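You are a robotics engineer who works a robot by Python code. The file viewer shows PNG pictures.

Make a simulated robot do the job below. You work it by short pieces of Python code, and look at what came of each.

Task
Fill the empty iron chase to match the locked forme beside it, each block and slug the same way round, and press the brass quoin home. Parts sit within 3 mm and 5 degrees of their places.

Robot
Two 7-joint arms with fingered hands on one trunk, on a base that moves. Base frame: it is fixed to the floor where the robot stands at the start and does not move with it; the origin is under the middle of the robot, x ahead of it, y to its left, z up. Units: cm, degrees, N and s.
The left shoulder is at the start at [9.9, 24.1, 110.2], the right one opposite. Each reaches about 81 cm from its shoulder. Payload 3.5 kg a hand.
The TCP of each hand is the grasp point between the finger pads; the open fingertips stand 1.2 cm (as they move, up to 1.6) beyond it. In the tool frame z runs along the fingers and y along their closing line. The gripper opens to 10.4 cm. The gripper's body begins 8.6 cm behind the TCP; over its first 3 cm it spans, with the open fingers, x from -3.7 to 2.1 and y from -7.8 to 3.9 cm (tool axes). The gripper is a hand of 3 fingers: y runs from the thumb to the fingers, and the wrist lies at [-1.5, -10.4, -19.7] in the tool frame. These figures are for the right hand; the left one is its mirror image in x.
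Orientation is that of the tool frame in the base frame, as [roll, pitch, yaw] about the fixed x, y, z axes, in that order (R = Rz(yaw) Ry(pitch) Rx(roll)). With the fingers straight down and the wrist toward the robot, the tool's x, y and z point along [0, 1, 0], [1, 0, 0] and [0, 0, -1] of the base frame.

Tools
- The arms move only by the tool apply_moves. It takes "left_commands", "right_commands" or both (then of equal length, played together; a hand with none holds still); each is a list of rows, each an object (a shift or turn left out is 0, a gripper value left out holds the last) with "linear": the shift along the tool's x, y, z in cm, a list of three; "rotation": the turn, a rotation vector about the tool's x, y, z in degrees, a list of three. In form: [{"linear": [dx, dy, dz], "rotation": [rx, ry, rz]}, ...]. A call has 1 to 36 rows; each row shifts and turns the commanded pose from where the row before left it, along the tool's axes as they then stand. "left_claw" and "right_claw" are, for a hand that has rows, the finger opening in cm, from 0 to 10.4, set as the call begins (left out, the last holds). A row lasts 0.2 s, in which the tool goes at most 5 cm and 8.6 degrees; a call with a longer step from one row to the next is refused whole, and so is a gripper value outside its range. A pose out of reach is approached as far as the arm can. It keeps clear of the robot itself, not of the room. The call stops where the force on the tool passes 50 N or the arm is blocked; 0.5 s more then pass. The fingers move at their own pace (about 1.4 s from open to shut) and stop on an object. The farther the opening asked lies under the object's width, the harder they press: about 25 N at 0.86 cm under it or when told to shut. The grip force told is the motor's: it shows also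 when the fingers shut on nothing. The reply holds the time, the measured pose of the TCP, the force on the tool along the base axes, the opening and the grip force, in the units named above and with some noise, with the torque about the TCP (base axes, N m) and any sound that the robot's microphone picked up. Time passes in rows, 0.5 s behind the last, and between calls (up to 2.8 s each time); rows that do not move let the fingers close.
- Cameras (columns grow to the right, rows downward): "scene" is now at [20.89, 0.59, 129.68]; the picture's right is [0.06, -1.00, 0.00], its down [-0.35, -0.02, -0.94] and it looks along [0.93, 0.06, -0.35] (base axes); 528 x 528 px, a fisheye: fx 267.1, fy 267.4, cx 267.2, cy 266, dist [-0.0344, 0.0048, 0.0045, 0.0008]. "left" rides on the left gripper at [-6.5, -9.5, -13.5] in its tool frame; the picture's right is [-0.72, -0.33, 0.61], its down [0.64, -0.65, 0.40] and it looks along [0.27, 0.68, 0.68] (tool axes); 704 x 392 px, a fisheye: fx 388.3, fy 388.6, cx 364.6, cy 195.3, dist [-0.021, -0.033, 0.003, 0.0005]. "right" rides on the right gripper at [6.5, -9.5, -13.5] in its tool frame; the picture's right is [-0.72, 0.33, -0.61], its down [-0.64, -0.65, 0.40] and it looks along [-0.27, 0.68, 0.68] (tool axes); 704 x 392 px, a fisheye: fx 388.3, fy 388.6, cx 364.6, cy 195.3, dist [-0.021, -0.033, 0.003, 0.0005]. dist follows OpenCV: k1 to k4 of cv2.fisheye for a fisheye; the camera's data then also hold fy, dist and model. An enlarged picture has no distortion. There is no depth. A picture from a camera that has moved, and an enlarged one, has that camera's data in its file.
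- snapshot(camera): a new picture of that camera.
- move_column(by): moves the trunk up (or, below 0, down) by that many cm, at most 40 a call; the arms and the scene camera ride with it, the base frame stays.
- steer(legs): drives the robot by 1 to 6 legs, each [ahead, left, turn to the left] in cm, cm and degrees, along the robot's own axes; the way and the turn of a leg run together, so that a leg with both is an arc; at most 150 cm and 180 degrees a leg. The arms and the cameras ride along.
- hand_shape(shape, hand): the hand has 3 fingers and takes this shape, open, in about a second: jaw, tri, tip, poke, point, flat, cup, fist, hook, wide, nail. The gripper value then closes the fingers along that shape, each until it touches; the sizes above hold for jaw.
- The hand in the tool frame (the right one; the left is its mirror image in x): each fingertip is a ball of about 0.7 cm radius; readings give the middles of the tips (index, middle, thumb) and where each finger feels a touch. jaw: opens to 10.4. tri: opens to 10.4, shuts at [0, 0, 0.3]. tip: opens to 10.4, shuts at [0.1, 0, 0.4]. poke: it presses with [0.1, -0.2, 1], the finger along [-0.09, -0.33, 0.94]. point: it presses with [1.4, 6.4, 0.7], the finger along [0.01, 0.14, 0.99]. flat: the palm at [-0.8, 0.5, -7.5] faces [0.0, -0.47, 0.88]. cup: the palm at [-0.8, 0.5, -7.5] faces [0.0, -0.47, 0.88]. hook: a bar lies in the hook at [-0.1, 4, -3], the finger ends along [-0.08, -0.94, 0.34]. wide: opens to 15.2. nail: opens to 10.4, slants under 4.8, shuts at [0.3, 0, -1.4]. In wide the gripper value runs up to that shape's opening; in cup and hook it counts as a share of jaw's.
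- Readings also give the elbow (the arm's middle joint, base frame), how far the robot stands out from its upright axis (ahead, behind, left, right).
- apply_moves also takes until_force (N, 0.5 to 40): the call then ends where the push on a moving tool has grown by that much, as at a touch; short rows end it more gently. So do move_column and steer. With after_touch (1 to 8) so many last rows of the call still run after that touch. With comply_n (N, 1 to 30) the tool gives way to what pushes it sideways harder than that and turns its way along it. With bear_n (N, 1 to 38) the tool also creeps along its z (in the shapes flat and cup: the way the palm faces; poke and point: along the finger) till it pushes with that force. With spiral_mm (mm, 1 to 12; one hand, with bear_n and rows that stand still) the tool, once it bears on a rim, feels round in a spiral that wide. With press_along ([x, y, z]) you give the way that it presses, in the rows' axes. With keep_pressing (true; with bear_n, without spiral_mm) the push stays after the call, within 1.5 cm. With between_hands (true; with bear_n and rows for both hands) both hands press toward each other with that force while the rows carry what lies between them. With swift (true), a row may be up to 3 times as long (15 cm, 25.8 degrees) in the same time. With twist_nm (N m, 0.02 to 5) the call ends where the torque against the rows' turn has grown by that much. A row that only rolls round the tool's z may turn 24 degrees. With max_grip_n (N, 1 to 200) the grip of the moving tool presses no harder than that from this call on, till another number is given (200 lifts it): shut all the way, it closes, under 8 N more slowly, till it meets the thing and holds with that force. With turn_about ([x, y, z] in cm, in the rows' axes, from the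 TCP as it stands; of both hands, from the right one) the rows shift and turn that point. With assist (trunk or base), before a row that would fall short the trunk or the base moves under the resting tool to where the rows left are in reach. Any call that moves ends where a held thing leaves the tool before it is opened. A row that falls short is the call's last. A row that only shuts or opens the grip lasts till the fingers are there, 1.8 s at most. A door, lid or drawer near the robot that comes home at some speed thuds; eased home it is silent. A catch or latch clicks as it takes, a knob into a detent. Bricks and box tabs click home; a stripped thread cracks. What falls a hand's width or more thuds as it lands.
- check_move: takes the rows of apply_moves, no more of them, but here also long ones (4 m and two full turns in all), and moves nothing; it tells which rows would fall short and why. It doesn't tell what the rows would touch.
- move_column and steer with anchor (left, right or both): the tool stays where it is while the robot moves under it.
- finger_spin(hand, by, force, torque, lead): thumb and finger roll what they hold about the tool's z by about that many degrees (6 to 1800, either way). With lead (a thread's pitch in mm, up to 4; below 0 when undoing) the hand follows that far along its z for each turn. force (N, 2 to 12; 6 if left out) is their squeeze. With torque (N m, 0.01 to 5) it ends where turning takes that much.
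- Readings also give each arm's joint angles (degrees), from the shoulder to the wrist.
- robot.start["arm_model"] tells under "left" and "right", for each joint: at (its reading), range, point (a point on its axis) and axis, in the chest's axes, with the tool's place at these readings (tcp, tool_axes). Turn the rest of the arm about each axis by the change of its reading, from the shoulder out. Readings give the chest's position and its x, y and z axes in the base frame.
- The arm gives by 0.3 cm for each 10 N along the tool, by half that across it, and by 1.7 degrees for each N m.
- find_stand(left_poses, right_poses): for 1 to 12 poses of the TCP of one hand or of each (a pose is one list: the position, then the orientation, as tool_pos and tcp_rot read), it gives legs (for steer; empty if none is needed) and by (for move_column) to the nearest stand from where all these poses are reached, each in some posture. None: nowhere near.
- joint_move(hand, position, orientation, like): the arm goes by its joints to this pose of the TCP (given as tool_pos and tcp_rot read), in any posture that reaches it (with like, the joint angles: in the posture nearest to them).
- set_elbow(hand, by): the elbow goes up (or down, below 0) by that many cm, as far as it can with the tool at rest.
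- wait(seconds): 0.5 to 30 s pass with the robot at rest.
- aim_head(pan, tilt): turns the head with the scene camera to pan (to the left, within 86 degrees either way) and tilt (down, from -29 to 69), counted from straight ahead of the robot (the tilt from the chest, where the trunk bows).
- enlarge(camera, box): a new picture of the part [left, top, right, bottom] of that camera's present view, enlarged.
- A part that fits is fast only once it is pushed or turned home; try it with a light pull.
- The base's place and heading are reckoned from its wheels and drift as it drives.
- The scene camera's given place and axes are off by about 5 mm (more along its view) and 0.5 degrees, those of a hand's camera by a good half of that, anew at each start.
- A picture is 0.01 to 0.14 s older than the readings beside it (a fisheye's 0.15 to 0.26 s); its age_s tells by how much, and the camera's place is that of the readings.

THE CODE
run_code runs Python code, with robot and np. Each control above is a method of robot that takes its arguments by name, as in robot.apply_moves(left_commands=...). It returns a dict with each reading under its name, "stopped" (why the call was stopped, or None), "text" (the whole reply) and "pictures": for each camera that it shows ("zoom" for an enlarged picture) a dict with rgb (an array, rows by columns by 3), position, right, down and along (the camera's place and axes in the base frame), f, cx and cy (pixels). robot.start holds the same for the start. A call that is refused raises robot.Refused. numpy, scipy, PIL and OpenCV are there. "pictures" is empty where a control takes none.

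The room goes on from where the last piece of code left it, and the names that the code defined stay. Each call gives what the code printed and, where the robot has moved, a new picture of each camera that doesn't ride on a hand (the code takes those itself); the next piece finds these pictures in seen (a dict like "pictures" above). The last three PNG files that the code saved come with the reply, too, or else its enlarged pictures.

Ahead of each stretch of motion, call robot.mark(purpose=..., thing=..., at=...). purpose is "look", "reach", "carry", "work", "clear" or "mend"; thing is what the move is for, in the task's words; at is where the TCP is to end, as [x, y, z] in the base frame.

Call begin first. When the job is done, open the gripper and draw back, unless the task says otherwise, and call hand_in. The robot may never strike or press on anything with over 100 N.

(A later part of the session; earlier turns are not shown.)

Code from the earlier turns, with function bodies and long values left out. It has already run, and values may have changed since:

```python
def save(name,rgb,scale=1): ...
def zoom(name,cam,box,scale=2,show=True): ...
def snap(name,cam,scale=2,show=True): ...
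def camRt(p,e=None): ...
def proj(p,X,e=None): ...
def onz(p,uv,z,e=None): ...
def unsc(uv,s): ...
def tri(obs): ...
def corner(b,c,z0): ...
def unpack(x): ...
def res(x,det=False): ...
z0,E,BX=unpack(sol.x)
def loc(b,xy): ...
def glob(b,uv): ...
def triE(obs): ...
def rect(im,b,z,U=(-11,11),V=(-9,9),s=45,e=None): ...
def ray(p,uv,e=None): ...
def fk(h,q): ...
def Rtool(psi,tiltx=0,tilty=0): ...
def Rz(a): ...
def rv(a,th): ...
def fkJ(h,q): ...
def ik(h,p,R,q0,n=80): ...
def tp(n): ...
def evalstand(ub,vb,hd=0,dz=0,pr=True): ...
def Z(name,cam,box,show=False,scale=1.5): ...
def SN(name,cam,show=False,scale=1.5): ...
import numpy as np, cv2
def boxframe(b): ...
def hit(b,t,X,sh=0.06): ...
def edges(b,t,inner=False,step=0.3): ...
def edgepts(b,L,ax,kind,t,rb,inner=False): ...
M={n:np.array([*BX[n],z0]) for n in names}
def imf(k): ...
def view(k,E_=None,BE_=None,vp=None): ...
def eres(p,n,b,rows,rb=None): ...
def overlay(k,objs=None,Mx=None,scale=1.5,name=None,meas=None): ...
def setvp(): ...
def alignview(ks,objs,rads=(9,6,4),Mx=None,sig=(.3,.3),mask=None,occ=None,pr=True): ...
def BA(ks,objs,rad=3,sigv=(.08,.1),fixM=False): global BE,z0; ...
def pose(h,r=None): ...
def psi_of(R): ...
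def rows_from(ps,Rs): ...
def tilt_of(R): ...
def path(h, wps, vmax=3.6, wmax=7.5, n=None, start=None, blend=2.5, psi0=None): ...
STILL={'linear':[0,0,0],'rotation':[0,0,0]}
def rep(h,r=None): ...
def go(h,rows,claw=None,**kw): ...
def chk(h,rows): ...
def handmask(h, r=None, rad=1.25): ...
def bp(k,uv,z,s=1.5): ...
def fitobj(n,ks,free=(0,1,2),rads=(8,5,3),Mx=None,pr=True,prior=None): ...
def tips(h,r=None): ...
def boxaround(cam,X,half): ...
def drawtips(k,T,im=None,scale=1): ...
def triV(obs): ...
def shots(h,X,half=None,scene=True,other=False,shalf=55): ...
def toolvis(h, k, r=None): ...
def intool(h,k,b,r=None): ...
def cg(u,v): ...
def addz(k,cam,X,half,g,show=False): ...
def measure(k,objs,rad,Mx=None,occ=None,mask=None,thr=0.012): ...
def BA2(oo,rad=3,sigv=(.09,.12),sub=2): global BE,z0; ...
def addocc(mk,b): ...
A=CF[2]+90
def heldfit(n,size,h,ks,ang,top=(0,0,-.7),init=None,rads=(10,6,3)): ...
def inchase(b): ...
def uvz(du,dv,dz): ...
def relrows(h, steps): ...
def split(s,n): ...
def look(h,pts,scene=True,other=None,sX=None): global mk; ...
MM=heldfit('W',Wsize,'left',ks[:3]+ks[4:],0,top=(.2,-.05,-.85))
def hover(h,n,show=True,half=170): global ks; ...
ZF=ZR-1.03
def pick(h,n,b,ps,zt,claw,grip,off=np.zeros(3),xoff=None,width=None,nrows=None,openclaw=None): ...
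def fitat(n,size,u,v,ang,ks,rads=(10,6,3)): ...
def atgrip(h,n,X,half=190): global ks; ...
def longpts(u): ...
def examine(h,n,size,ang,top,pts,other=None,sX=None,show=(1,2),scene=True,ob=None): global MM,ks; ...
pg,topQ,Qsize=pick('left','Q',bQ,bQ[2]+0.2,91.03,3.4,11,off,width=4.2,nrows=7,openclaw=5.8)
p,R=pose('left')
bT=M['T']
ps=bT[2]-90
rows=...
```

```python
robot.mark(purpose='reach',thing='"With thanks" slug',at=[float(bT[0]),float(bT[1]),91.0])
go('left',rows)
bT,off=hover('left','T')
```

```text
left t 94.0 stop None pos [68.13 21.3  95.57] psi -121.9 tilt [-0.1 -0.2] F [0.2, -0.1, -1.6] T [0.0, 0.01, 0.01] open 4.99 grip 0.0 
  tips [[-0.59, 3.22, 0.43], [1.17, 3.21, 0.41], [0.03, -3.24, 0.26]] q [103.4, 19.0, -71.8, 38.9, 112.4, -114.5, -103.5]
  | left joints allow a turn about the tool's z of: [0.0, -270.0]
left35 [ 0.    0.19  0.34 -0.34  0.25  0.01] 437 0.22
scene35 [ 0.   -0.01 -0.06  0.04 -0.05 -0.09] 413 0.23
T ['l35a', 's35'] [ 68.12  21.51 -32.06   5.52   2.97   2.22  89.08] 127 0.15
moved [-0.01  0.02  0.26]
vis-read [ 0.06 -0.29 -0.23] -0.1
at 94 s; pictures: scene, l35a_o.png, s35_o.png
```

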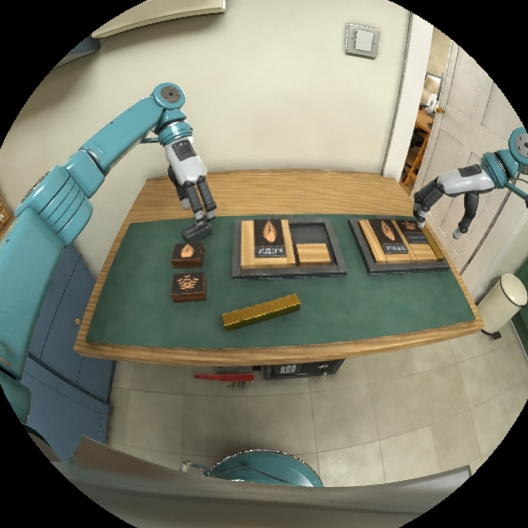

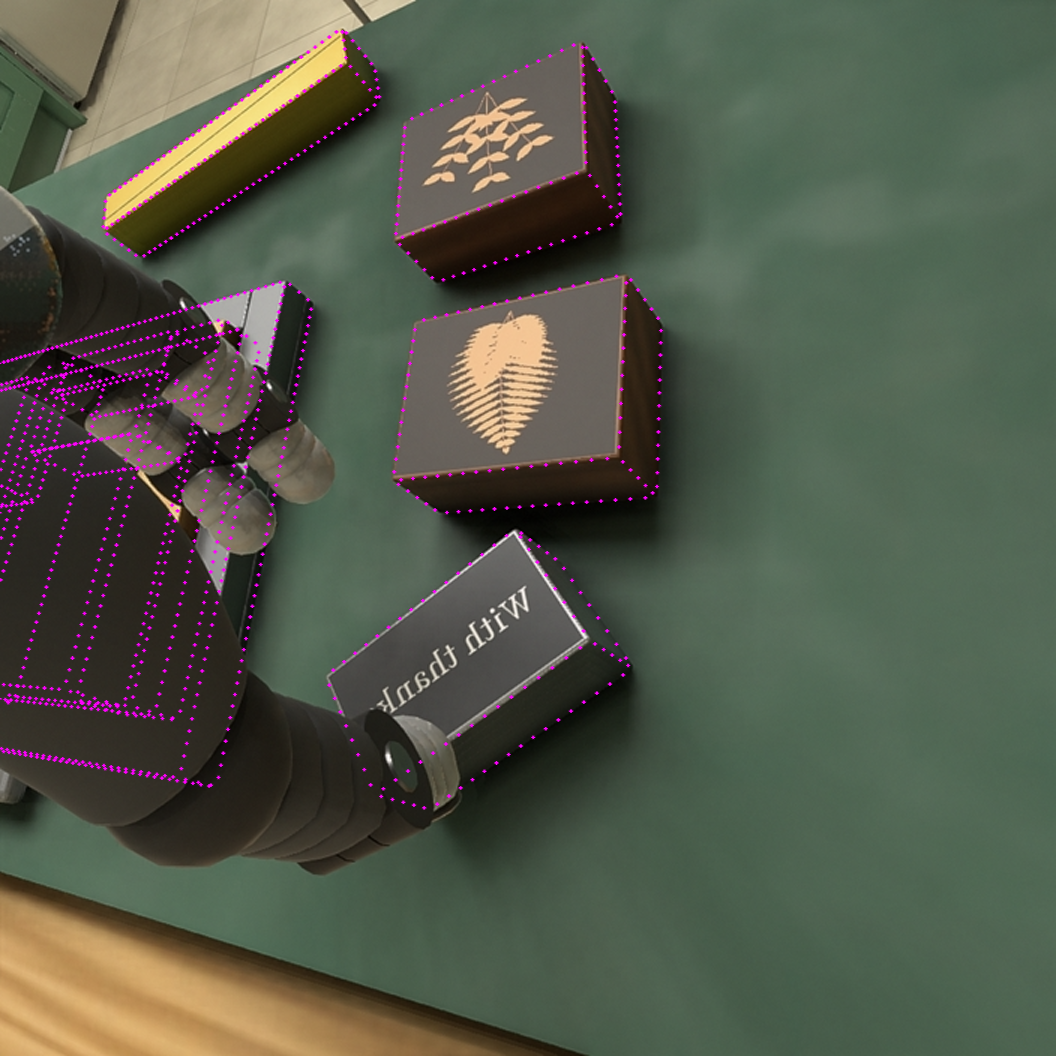

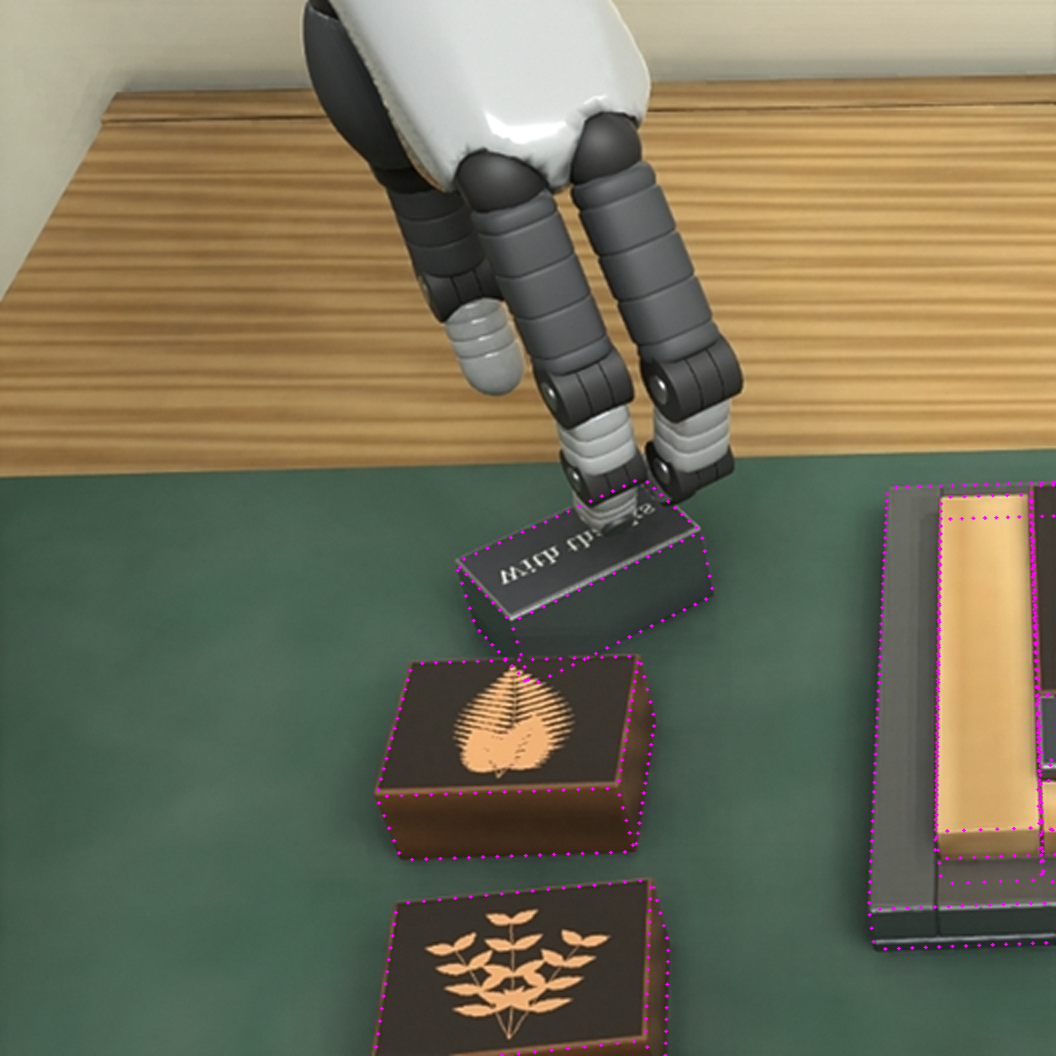

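```python
off=off*0.7
pg,topT,Tsize=pick('left','T',bT,bT[2]-90,91.05,1.8,18,off,width=2.8,nrows=6,openclaw=4.1);print(topT)
R=Rtool(A);xy=cg(4.3,2.68)-(R@np.array([topT[0],0,0]))[:2]
zT=pg[2]+off[2]+(ZF-z0)
rows=path('left',[[pg[0],pg[1],95.2,-122],[pg[0]+0.5,pg[1]-2,96.5,-110],[*xy,96.8,A],[*xy,zT+2.3,A]],vmax=3.0,wmax=7.5,blend=2,psi0=-100);chk('left',rows)
robot.mark(purpose='carry',thing='"With thanks" slug',at=[*map(float,xy),float(zT)])
go('left',rows)
examine('left','T',Tsize,-90,(topT[0],0,topT[2]),[([*cg(4,2),90.8],195)],other='right',sX=[*cg(4,1),90.8],show=(0,1,2))
```

```text
left t 95.4 stop None pos [68.   21.73 90.92] psi -122.4 tilt [0.  0.4] F [0.1, 0.2, -0.4] T [0.03, 0.02, 0.0] open 4.12 grip 0.0 
  tips [[-0.59, 2.73, 0.31], [1.04, 2.79, 0.4], [0.04, -2.78, 0.36]] q [98.2, 21.2, -71.4, 42.3, 110.2, -110.6, -105.9]
  | left joints allow a turn about the tool's z of: [10.0, -280.0]
left t 96.7 stop None pos [67.98 21.74 90.91] psi -122.5 tilt [-0.1  0.3] F [-0.4, 0.2, -0.6] T [0.0, -0.04, 0.04] open 2.77 grip 18.4 
  tips [[-0.44, 1.94, 0.3], [1.06, 1.99, 0.31], [0.0, -1.85, 0.21]] q [98.1, 21.2, -71.4, 42.4, 110.2, -110.7, -105.9]
  | left_mean force: [-0.13, -0.07, -0.11]
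  | left_touch: [[-0.51, 1.51, 0.28], [1.08, 1.57, 0.27], [-0.01, -1.39, 0.18]]
  | right_mean force: [-0.08, 0.09, 0.02]
  | left joints allow a turn about the tool's z of: [10.0, -280.0]
[ 0.10880728 -0.02657406 -0.5533975 ]
24 every row is in reach
left fingertips at the last pose, as now bent (base frame): [[76.5, 0.5, 93.2], [76.0, 1.9, 93.2], [72.7, -0.5, 93.3]]
left t 101.8 stop None pos [74.47  0.19 93.43] psi 20.8 tilt [0.1 0.3] F [-0.5, 0.0, -2.7] T [0.02, 0.0, -0.03] open 2.73 grip 18.3 
  tips [[-0.55, 2.01, 0.34], [1.04, 2.12, 0.31], [0.0, -1.85, 0.21]] q [105.3, 3.2, -87.8, 79.6, 55.4, -89.8, 84.6]
  | left_touch: [[-0.61, 1.62, 0.36], [1.11, 1.61, 0.28], [-0.09, -1.36, 0.16]]
  | left joints allow a turn about the tool's z of: [120.0, -50.0]
left36 [-0.14  0.03  0.04  0.01  0.04 -0.3 ] 381 0.12
scene36 [ 0.01 -0.01  0.04  0.    0.   -0.02] 714 0.24
right36 [-0.01  0.15 -0.05 -0.11  0.19 -0.13] 1224 0.25
T ['l36a', 's36', 'r36', 'r36w'] [ 74.47   0.34 -68.46   5.52   2.97   2.22  91.97  -3.04  -0.43] 186 0.36
  corner u,v [1.49 1.27] above rim 1.49
  corner u,v [1.45 4.23] above rim 1.33
  corner u,v [7.01 1.35] above rim 1.53
  corner u,v [6.97 4.31] above rim 1.37
  centre [4.22 2.85] angle 0.76
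(array([-0.  ,  0.05, -0.69]), array([-1.   ,  0.016, -0.017]), array([ 0.018,  0.05 , -0.999]))
['l36a', 's36', 'r36', 'r36w']
at 102 s; pictures: scene, l36a_o.png, s36_o.png, r36_o.png
```

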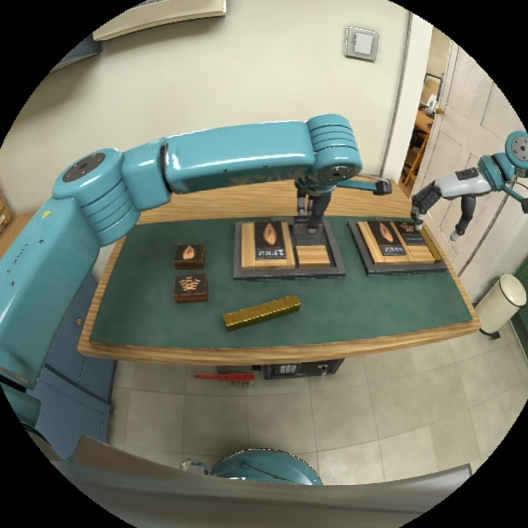

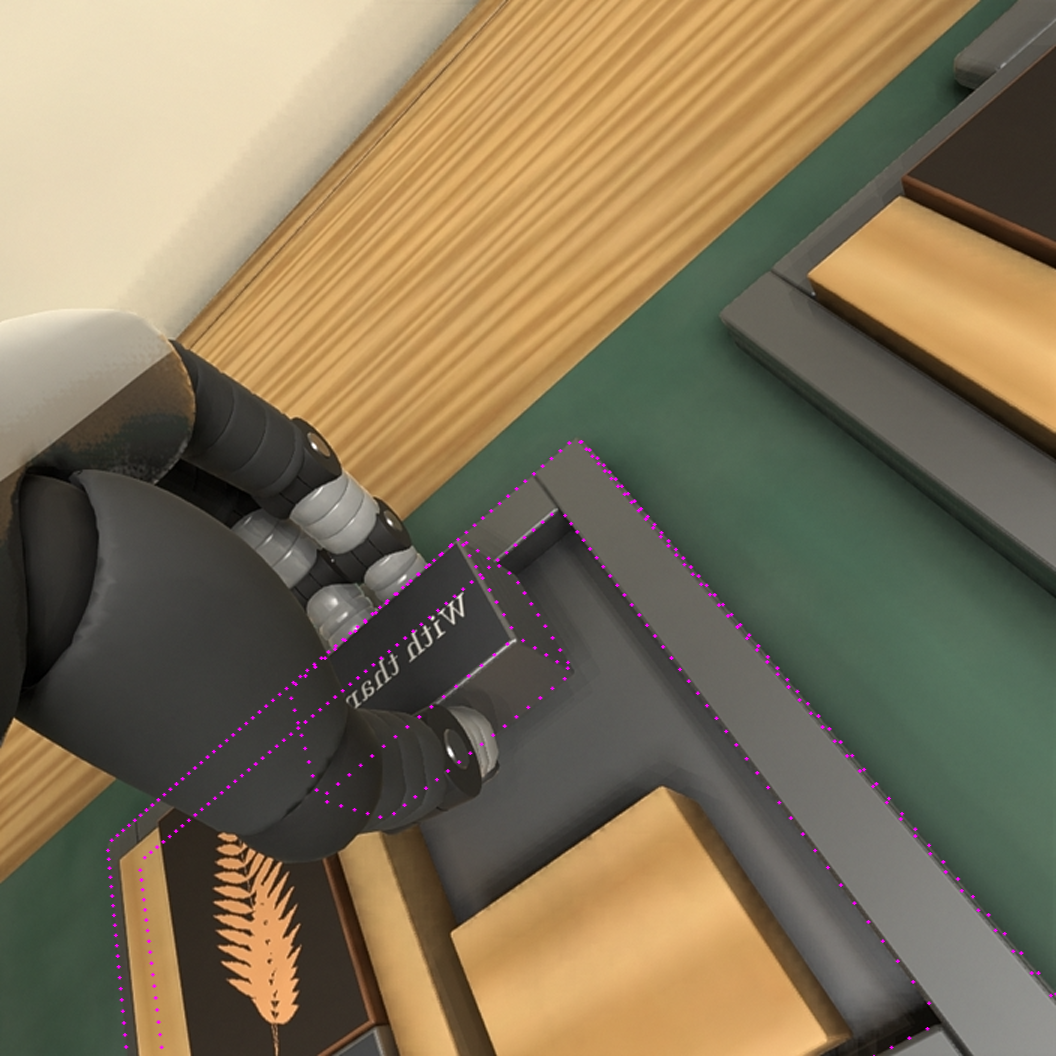

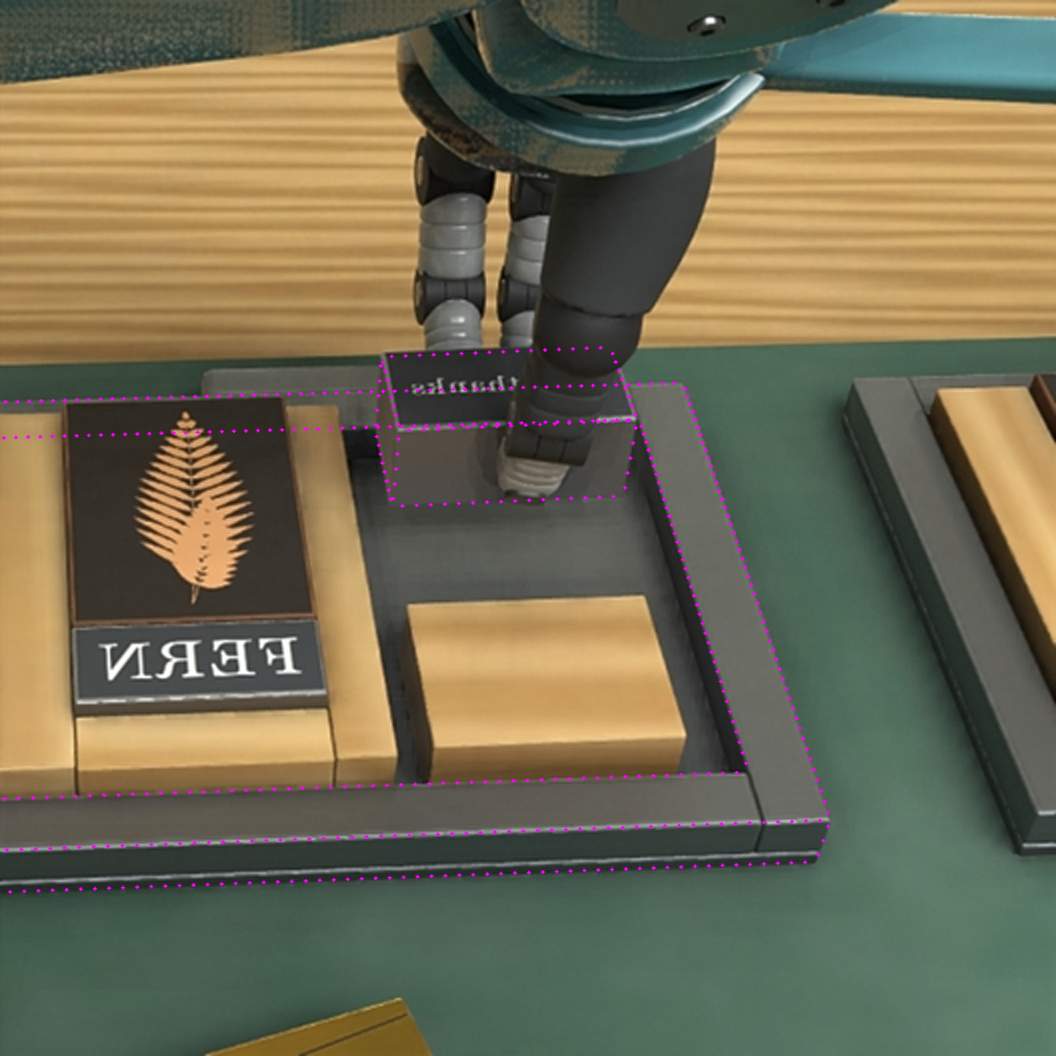

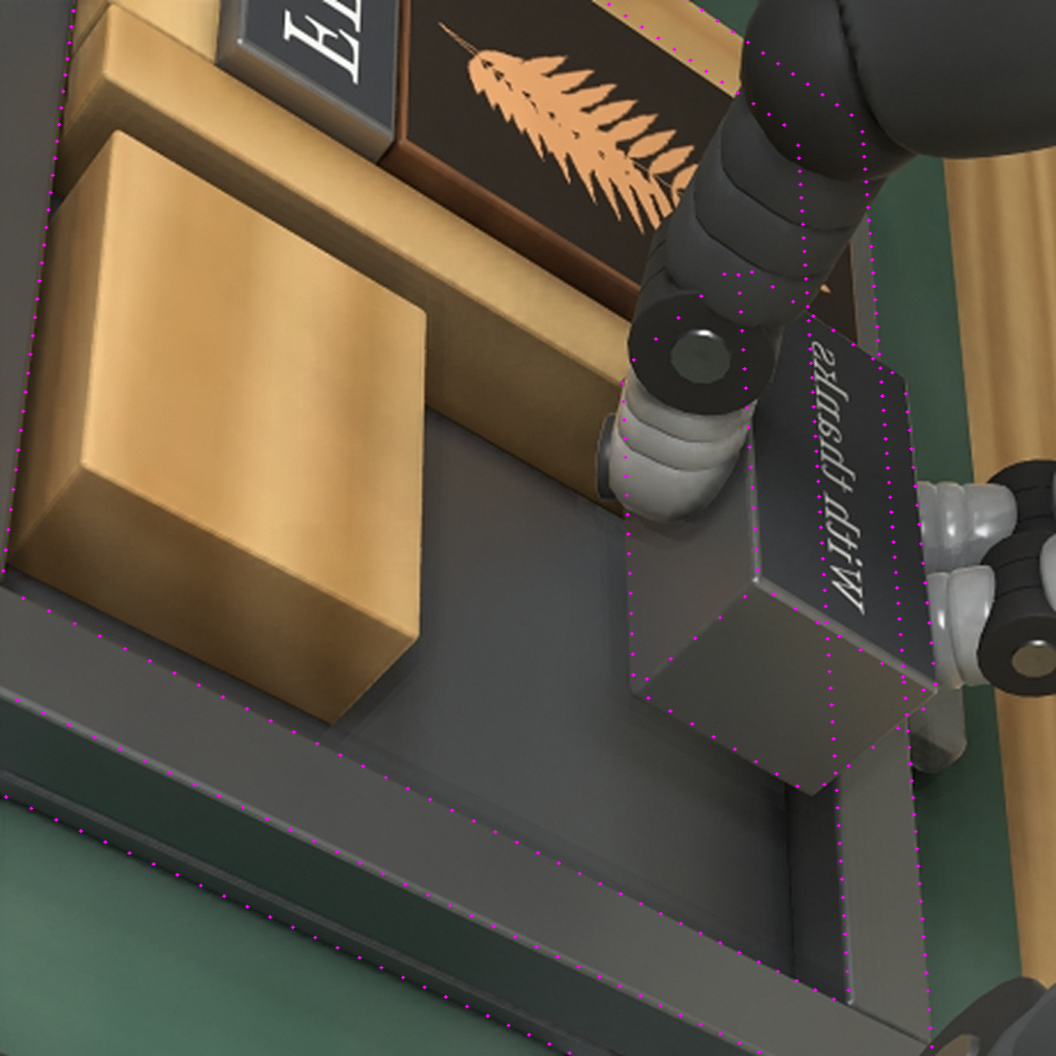

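```python
r=go('left',relrows('left',[[0.05,-0.12,-0.5,-1.2,0,0.35],[0.05,-0.15,-0.7,-1.2,0,0.35],[0,0,-0.6]]+split([0,0,-1.0],7)),until_force=3.5)
examine('left','T',Tsize,-90,(0,0.05,-0.65),[([*cg(4,2),90.8],195)],other='right',sX=[*cg(4,1),90.8],show=(2,))
```

```text
left t 104.0 stop stopped in row 8 (left hand): the force on the tool changed by as much as was asked; the commanded pose now lies on the row's line, as far along as the tool got pos [74.36 -0.03 91.43] psi 20.1 tilt [-2.5  0.1] F [-0.3, -0.6, -0.8] T [0.01, -0.01, -0.06] open 2.61 grip 18.1 
  tips [[-0.55, 2.01, 0.34], [1.05, 1.98, 0.38], [-0.02, -1.94, 0.26]] q [104.0, 4.0, -90.7, 82.8, 52.0, -88.0, 88.0]
  | left_touch: [[-0.61, 1.57, 0.47], [1.13, 1.64, 0.26], [-0.04, -1.36, 0.28]]
  | left joints allow a turn about the tool's z of: [120.0, -60.0]
  | stopped in row 8 (left hand): the force on the tool changed by as much as was asked; the commanded pose now lies on the row's line, as far along as the tool got
left37 [ 0.21  0.1   0.13  0.01 -0.   -0.1 ] 327 0.12
scene37 [ 0.02 -0.02  0.02  0.01  0.   -0.04] 723 0.21
right37 [-0.01  0.19 -0.06 -0.14  0.19 -0.15] 1224 0.24
T ['l37a', 's37', 'r37', 'r37w'] [ 74.3    0.22 -70.88   5.52   2.97   2.22  89.58   0.32   0.79] 182 0.32
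  corner u,v [1.45 1.25] above rim -0.92
  corner u,v [1.53 4.22] above rim -0.91
  corner u,v [6.96 1.09] above rim -1.0
  corner u,v [7.05 4.06] above rim -0.98
  centre [4.26 2.65] angle -1.65
(array([ 0.3 ,  0.08, -0.63]), array([-1.   , -0.016,  0.01 ]), array([-0.011,  0.037, -0.999]))
['l37a', 's37', 'r37', 'r37w']
at 104 s; pictures: scene, r37_o.png
```

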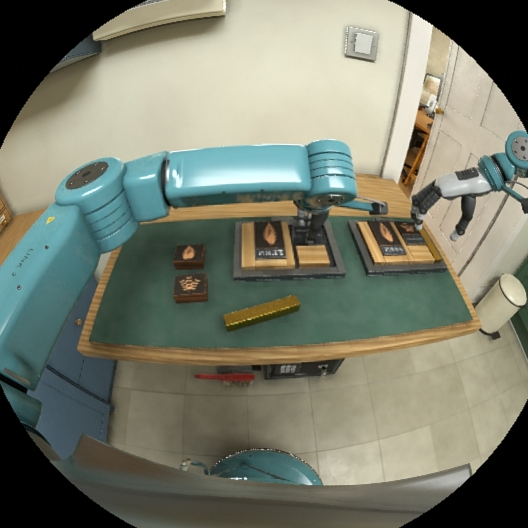

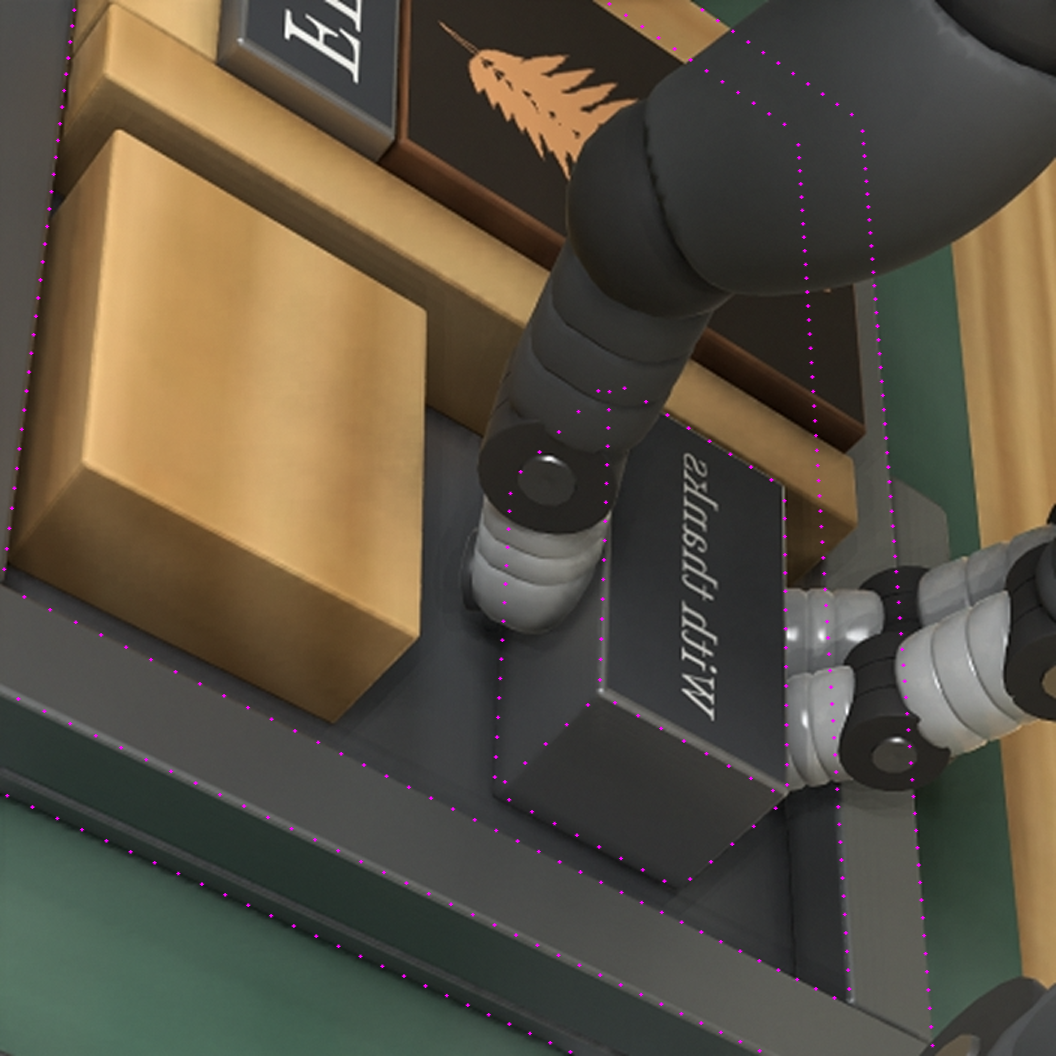

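```python
p,R=pose('left')
robot.mark(purpose='clear',thing='"With thanks" slug',at=[float(p[0]),float(p[1]),97.0])
go('left',[STILL],claw=3.55)
examine('left','T',Tsize,-90,(0.2,0.05,-0.6),[([*cg(4,2),90.8],195)],other='right',sX=[*cg(4,1),90.8],show=())
M['T']=np.array([*MM['T'][:6],ZF])
p,R=pose('left');bG=M['G'];ps=bG[2]
for ty in (0,5,8):
    xy=cg(5.6,7.1)
    chk('left',path('left',[[p[0],p[1],97,psi_of(R)],[bG[0],bG[1],97,ps,0,ty],[bG[0],bG[1],91.2,ps,0,ty],[bG[0],bG[1],97,ps,0,ty],[*xy,97,A-90,0,ty],[*xy,93,A-90,0,ty],[*cg(5.6,3.7),93,A-90,0,ty]],vmax=4.2,wmax=8.2,blend=0.5,psi0=-20,n=34))
rows=path('left',[[p[0],p[1],97,psi_of(R)],[bG[0],bG[1],97,ps],[bG[0],bG[1],95.7,ps]],vmax=3.6,wmax=8,blend=2.5,psi0=-20)
robot.mark(purpose='reach',thing='sprig block',at=[float(bG[0]),float(bG[1]),91.2])
go('left',rows)
bG,off=hover('left','G')
```

```text
left t 105.2 stop None pos [74.37 -0.03 91.42] psi 20.1 tilt [-2.5  0.1] F [-0.4, 0.0, -0.1] T [0.0, -0.02, -0.02] open 3.46 grip 0.1 
  tips [[-0.58, 2.36, 0.36], [1.06, 2.36, 0.34], [-0.02, -2.54, 0.3]] q [104.0, 4.0, -90.7, 82.9, 51.9, -88.0, 88.1]
  | left_mean force: [0.09, -0.09, -0.29]
  | right_mean force: [0.03, 0.14, -0.01]
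  | left joints allow a turn about the tool's z of: [120.0, -60.0]
left38 [ 0.2   0.1   0.11  0.01 -0.   -0.09] 318 0.11
scene38 [ 0.02 -0.01  0.01  0.01  0.   -0.03] 720 0.22
right38 [-0.03  0.16 -0.07 -0.13  0.16 -0.13] 1224 0.24
T ['l38a', 's38', 'r38', 'r38w'] [ 74.33   0.22 -70.37   5.52   2.97   2.22  89.56  -1.42   1.18] 206 0.27
  corner u,v [1.47 1.22] above rim -0.88
  corner u,v [1.52 4.19] above rim -0.95
  corner u,v [6.98 1.11] above rim -0.99
  corner u,v [7.04 4.08] above rim -1.07
  centre [4.28 2.67] angle -1.14
(array([ 0.27,  0.15, -0.6 ]), array([-1.   , -0.008,  0.017]), array([-0.018,  0.068, -0.998]))
['l38a', 's38', 'r38', 'r38w']
34 every row is in reach
left fingertips at the last pose, as now bent (base frame): [[76.0, -3.0, 92.6], [77.6, -2.4, 92.7], [74.8, 1.8, 92.7]]
34 every row is in reach
left fingertips at the last pose, as now bent (base frame): [[76.0, -3.0, 92.5], [77.6, -2.4, 92.8], [74.8, 1.7, 92.7]]
34 every row is in reach
left fingertips at the last pose, as now bent (base frame): [[76.0, -3.0, 92.5], [77.6, -2.4, 92.8], [74.8, 1.7, 92.7]]
left t 108.6 stop None pos [55.16 16.18 95.59] psi -64.6 tilt [0. 0.] F [-0.6, -0.3, 0.1] T [-0.04, 0.04, -0.02] open 3.56 grip 0.1 
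  tips [[-0.58, 2.36, 0.36], [1.12, 2.51, 0.29], [-0.02, -2.54, 0.3]] q [96.9, 60.5, -71.9, 120.5, 104.7, -67.1, -17.4]
  | left joints allow a turn about the tool's z of: [170.0, -200.0]
left39 [ 0.04 -0.02  0.2  -0.15  0.24 -0.11] 610 0.16
scene39 [-0.   -0.01 -0.04 -0.   -0.   -0.02] 308 0.19
G ['l39a', 's39'] [ 55.3   16.05 -64.82   5.48   4.44   2.27  89.08] 186 0.21
moved [ 0.01 -0.02 -0.09]
vis-read [ 0.13 -0.16 -0.1 ] -0.07
at 109 s; pictures: scene, l39a_o.png, s39_o.png
```

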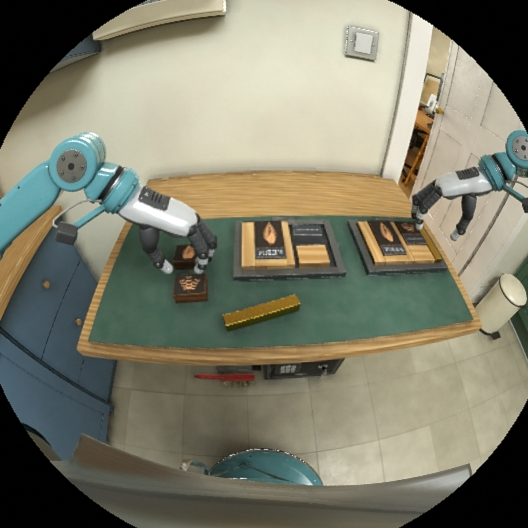

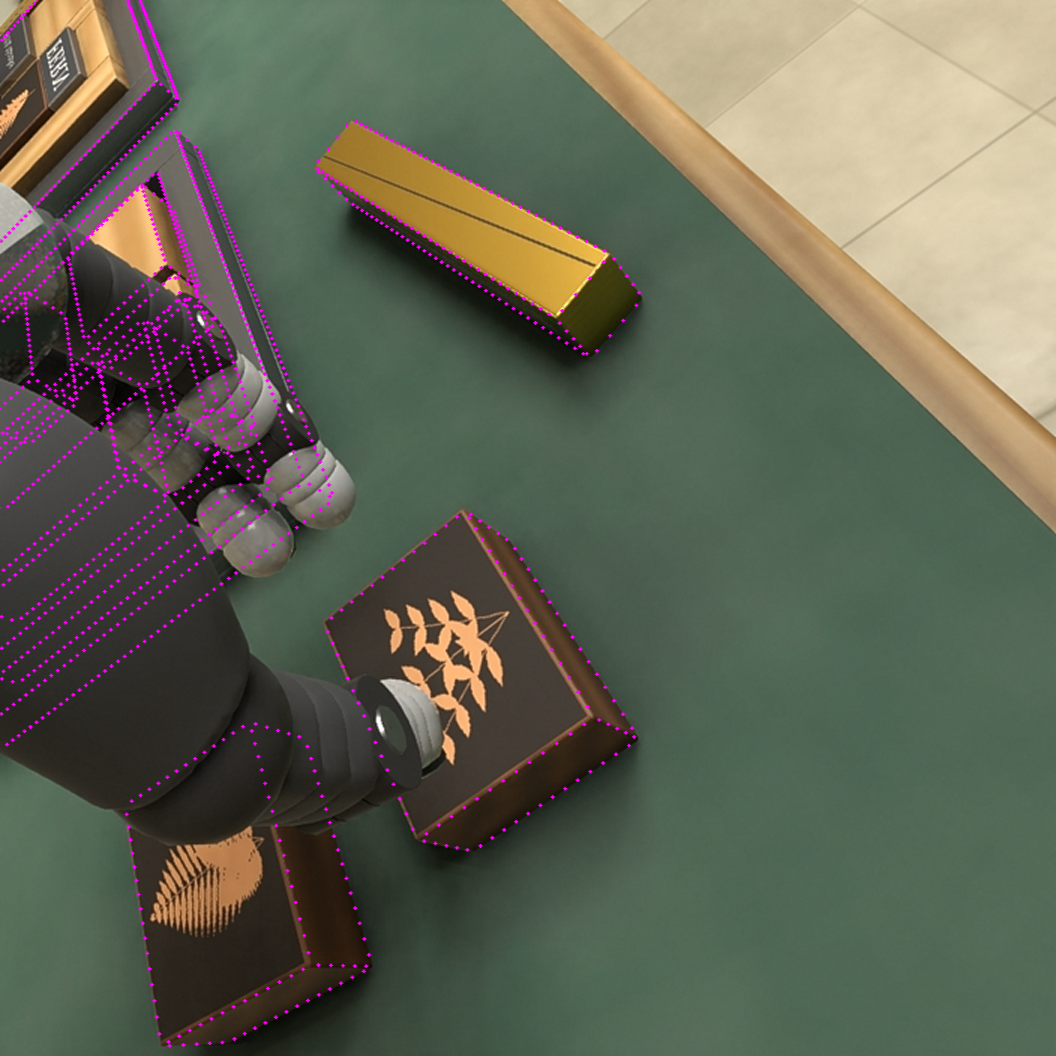

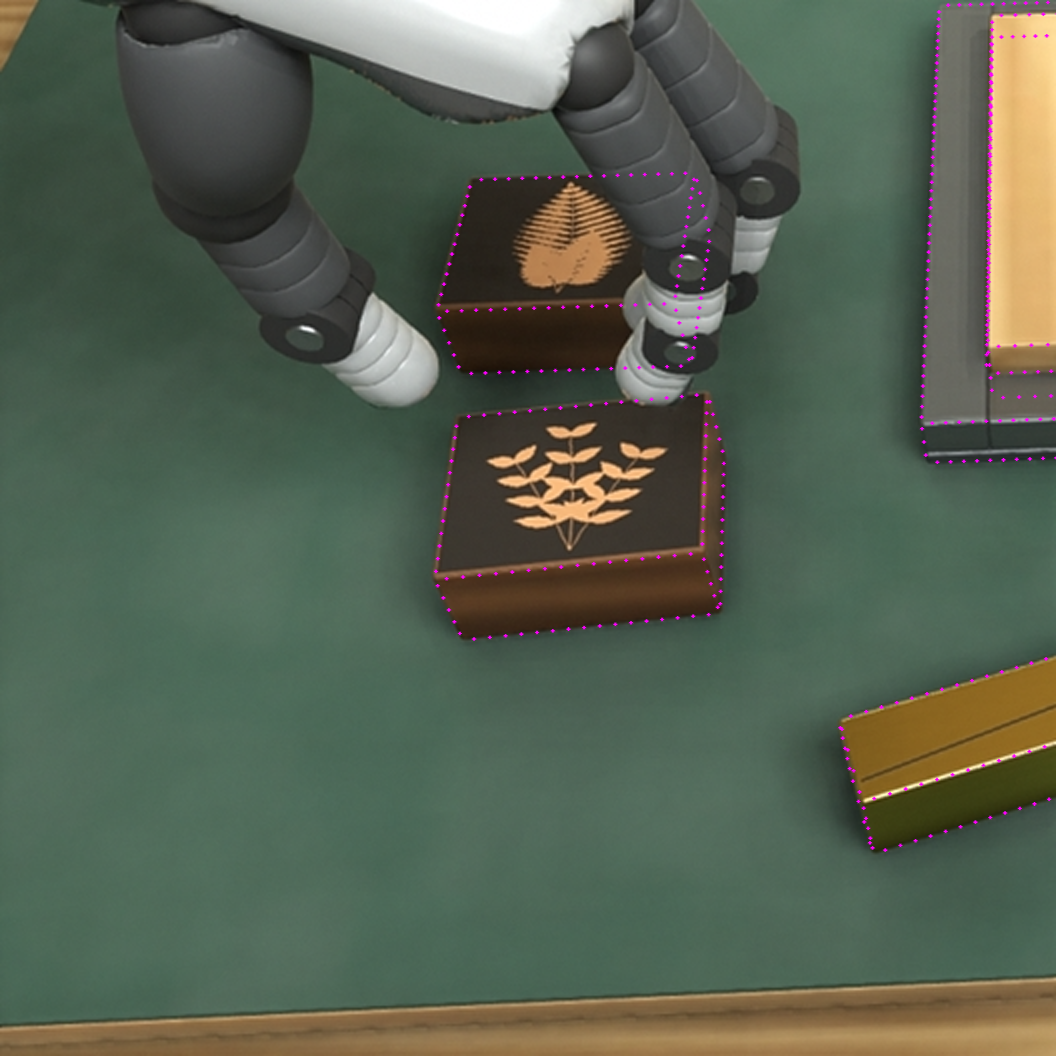

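```python
psG=bG[2];R=Rtool(psG);t=np.array([bG[0],bG[1],91.42])-0.15*R[:,0]-off*[.7,.7,0]
go('left',path('left',[[*t,psG,-1.5,0]],n=7),claw=6.6)
r=go('left',[STILL],claw=4.3,max_grip_n=15)
assert abs(r['left_opening']-5.1)<0.6 and r['left_grasp_force']>9
Gsize=bG[3:6].copy();del M['G'];pg,_=pose('left')
examine('left','G',Gsize,0,(0.15,0,-0.1),[([bG[0],bG[1],90.5],190)],show=(1,))
```

```text
left t 110.4 stop None pos [55.23 16.07 91.54] psi -65.0 tilt [-1.4  0.1] F [0.3, -0.4, -0.9] T [0.03, 0.0, -0.01] open 6.53 grip 0.1 
  tips [[-0.6, 3.99, 0.35], [1.11, 3.92, 0.32], [0.15, -4.11, 0.27]] q [90.9, 61.8, -74.9, 121.2, 100.5, -60.5, -21.0]
  | left joints allow a turn about the tool's z of: [170.0, -160.0]
left t 111.5 stop None pos [55.27 16.07 91.51] psi -65.0 tilt [-1.4  0. ] F [0.0, -0.2, 0.4] T [0.01, 0.01, 0.01] open 4.95 grip 15.2 
  tips [[-0.59, 3.27, 0.34], [1.09, 3.34, 0.41], [0.0, -3.21, 0.37]] q [90.9, 61.8, -74.8, 121.2, 100.5, -60.5, -20.9]
  | left_mean force: [0.17, 0.11, 0.26]
  | left_touch: [[-0.64, 2.88, 0.36], [1.07, 2.81, 0.45], [-0.01, -2.71, 0.33]]
  | right_mean force: [0.26, -0.05, 0.2]
  | left joints allow a turn about the tool's z of: [170.0, -160.0]
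left40 [-0.02  0.01  0.33  0.02  0.02  0.09] 523 0.15
scene40 [ 0.01 -0.   -0.   -0.   -0.02 -0.05] 184 0.13
G ['l40a', 's40'] [ 55.37  15.96 -64.36   5.48   4.44   2.27  89.13  -2.19   0.01] 126 0.25
  corner u,v [-19.71 -11.95] above rim -1.32
  corner u,v [-20.08  -7.54] above rim -1.49
  corner u,v [-14.24 -11.49] above rim -1.32
  corner u,v [-14.62  -7.07] above rim -1.49
  centre [-17.17  -9.47] angle 4.87
(array([-0.03, -0.09, -0.1 ]), array([0.01 , 1.   , 0.025]), array([ 0.037,  0.025, -0.999]))
['l40a', 's40']
at 111 s; pictures: scene, s40_o.png
```

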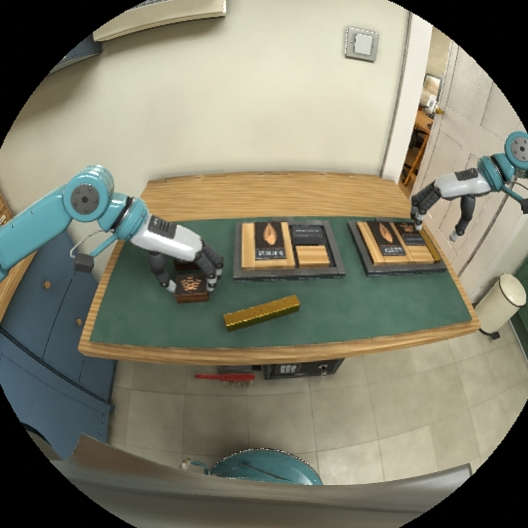

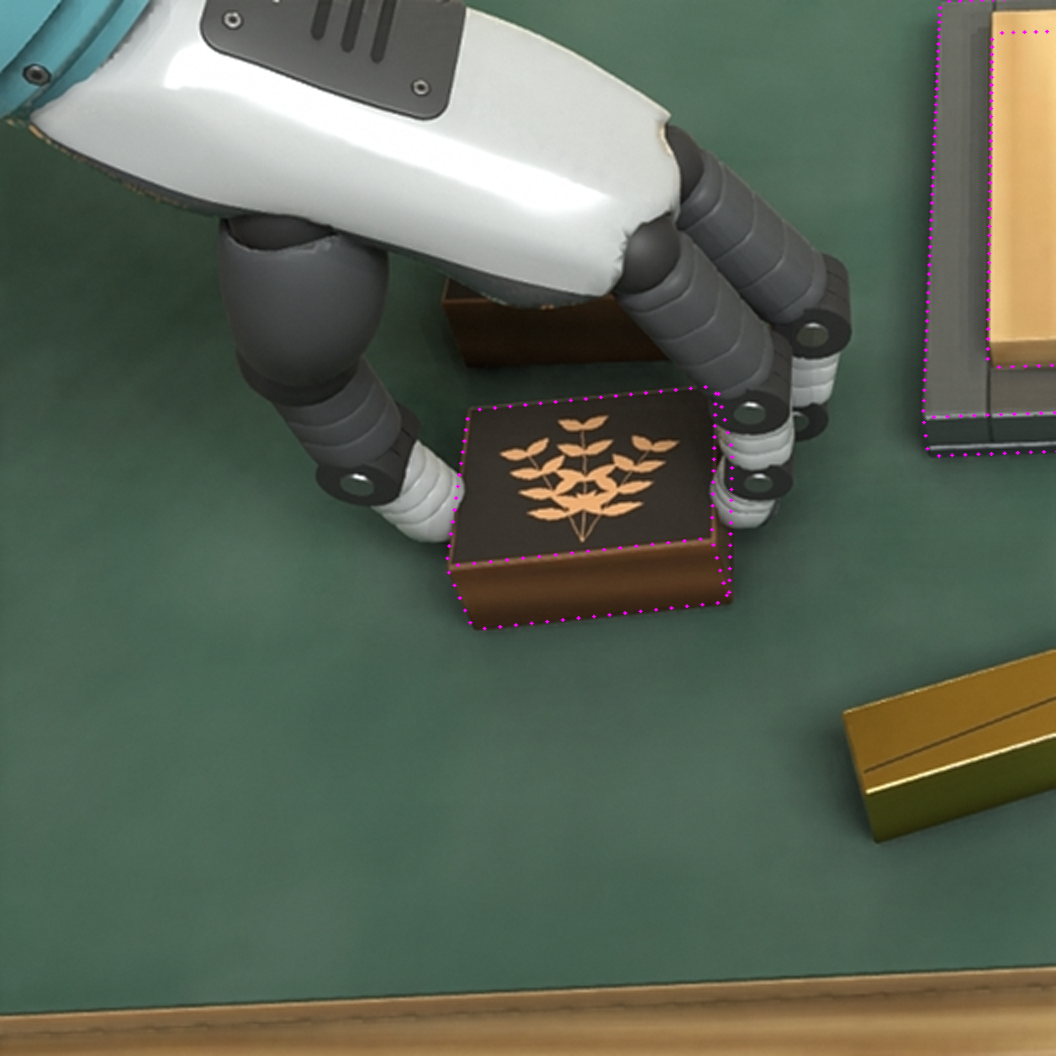

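```python
topG=np.array([0.0,-0.03,-0.1]);psG=A-90-0.3;R=Rtool(psG,-1.5,0);xy=cg(5.55,7.2)-(R@topG)[:2]
rows=path('left',[[pg[0],pg[1],96.8,-65,-1.5,0],[*xy,96.8,psG,-1.5,0],[*xy,93.45,psG,-1.5,0]],vmax=3.2,blend=2.5);chk('left',rows)
robot.mark(purpose='carry',thing='sprig block',at=[*map(float,cg(5.55,3.7)),91.8])
go('left',rows)
examine('left','G',Gsize,0,topG,[([*cg(4,3),90.8],195)],other='right',sX=[*cg(4,3),90.8],show=(0,1,2))
```

```text
14 every row is in reach
left fingertips at the last pose, as now bent (base frame): [[79.5, -2.7, 93.2], [81.1, -2.1, 93.2], [77.8, 3.6, 93.1]]
left t 114.7 stop None pos [78.99  0.71 93.42] psi -69.3 tilt [-1.4  0. ] F [0.5, 0.9, -0.5] T [0.0, -0.01, -0.03] open 4.9 grip 15.0 
  tips [[-0.59, 3.27, 0.34], [1.09, 3.34, 0.41], [0.0, -3.21, 0.37]] q [100.3, 0.1, -73.7, 37.0, 103.4, -70.9, -48.4]
  | left_touch: [[-0.57, 2.76, 0.4], [1.07, 2.86, 0.33], [-0.03, -2.71, 0.25]]
  | left joints allow a turn about the tool's z of: [0.0, -130.0]
left41 [-0.06 -0.07  0.4  -0.    0.01  0.03] 674 0.16
scene41 [ 0.05 -0.02  0.2  -0.01  0.   -0.01] 793 0.28
right41 [-0.05  0.2  -0.07 -0.18  0.13 -0.14] 1429 0.22
G ['l41a', 's41', 'r41', 'r41w'] [ 79.19   0.56 -68.52   5.48   4.44   2.27  91.06  -1.46  -0.26] 251 0.41
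  corner u,v [2.98 5.06] above rim 0.56
  corner u,v [2.92 9.49] above rim 0.45
  corner u,v [8.46 5.13] above rim 0.59
  corner u,v [8.4  9.56] above rim 0.47
  centre [5.68 7.34] angle 0.71
(array([ 0.05, -0.13, -0.11]), array([0.013, 1.   , 0.02 ]), array([ 0.025,  0.02 , -0.999]))
['l41a', 's41', 'r41', 'r41w']
at 115 s; pictures: scene, l41a_o.png, s41_o.png, r41_o.png
```

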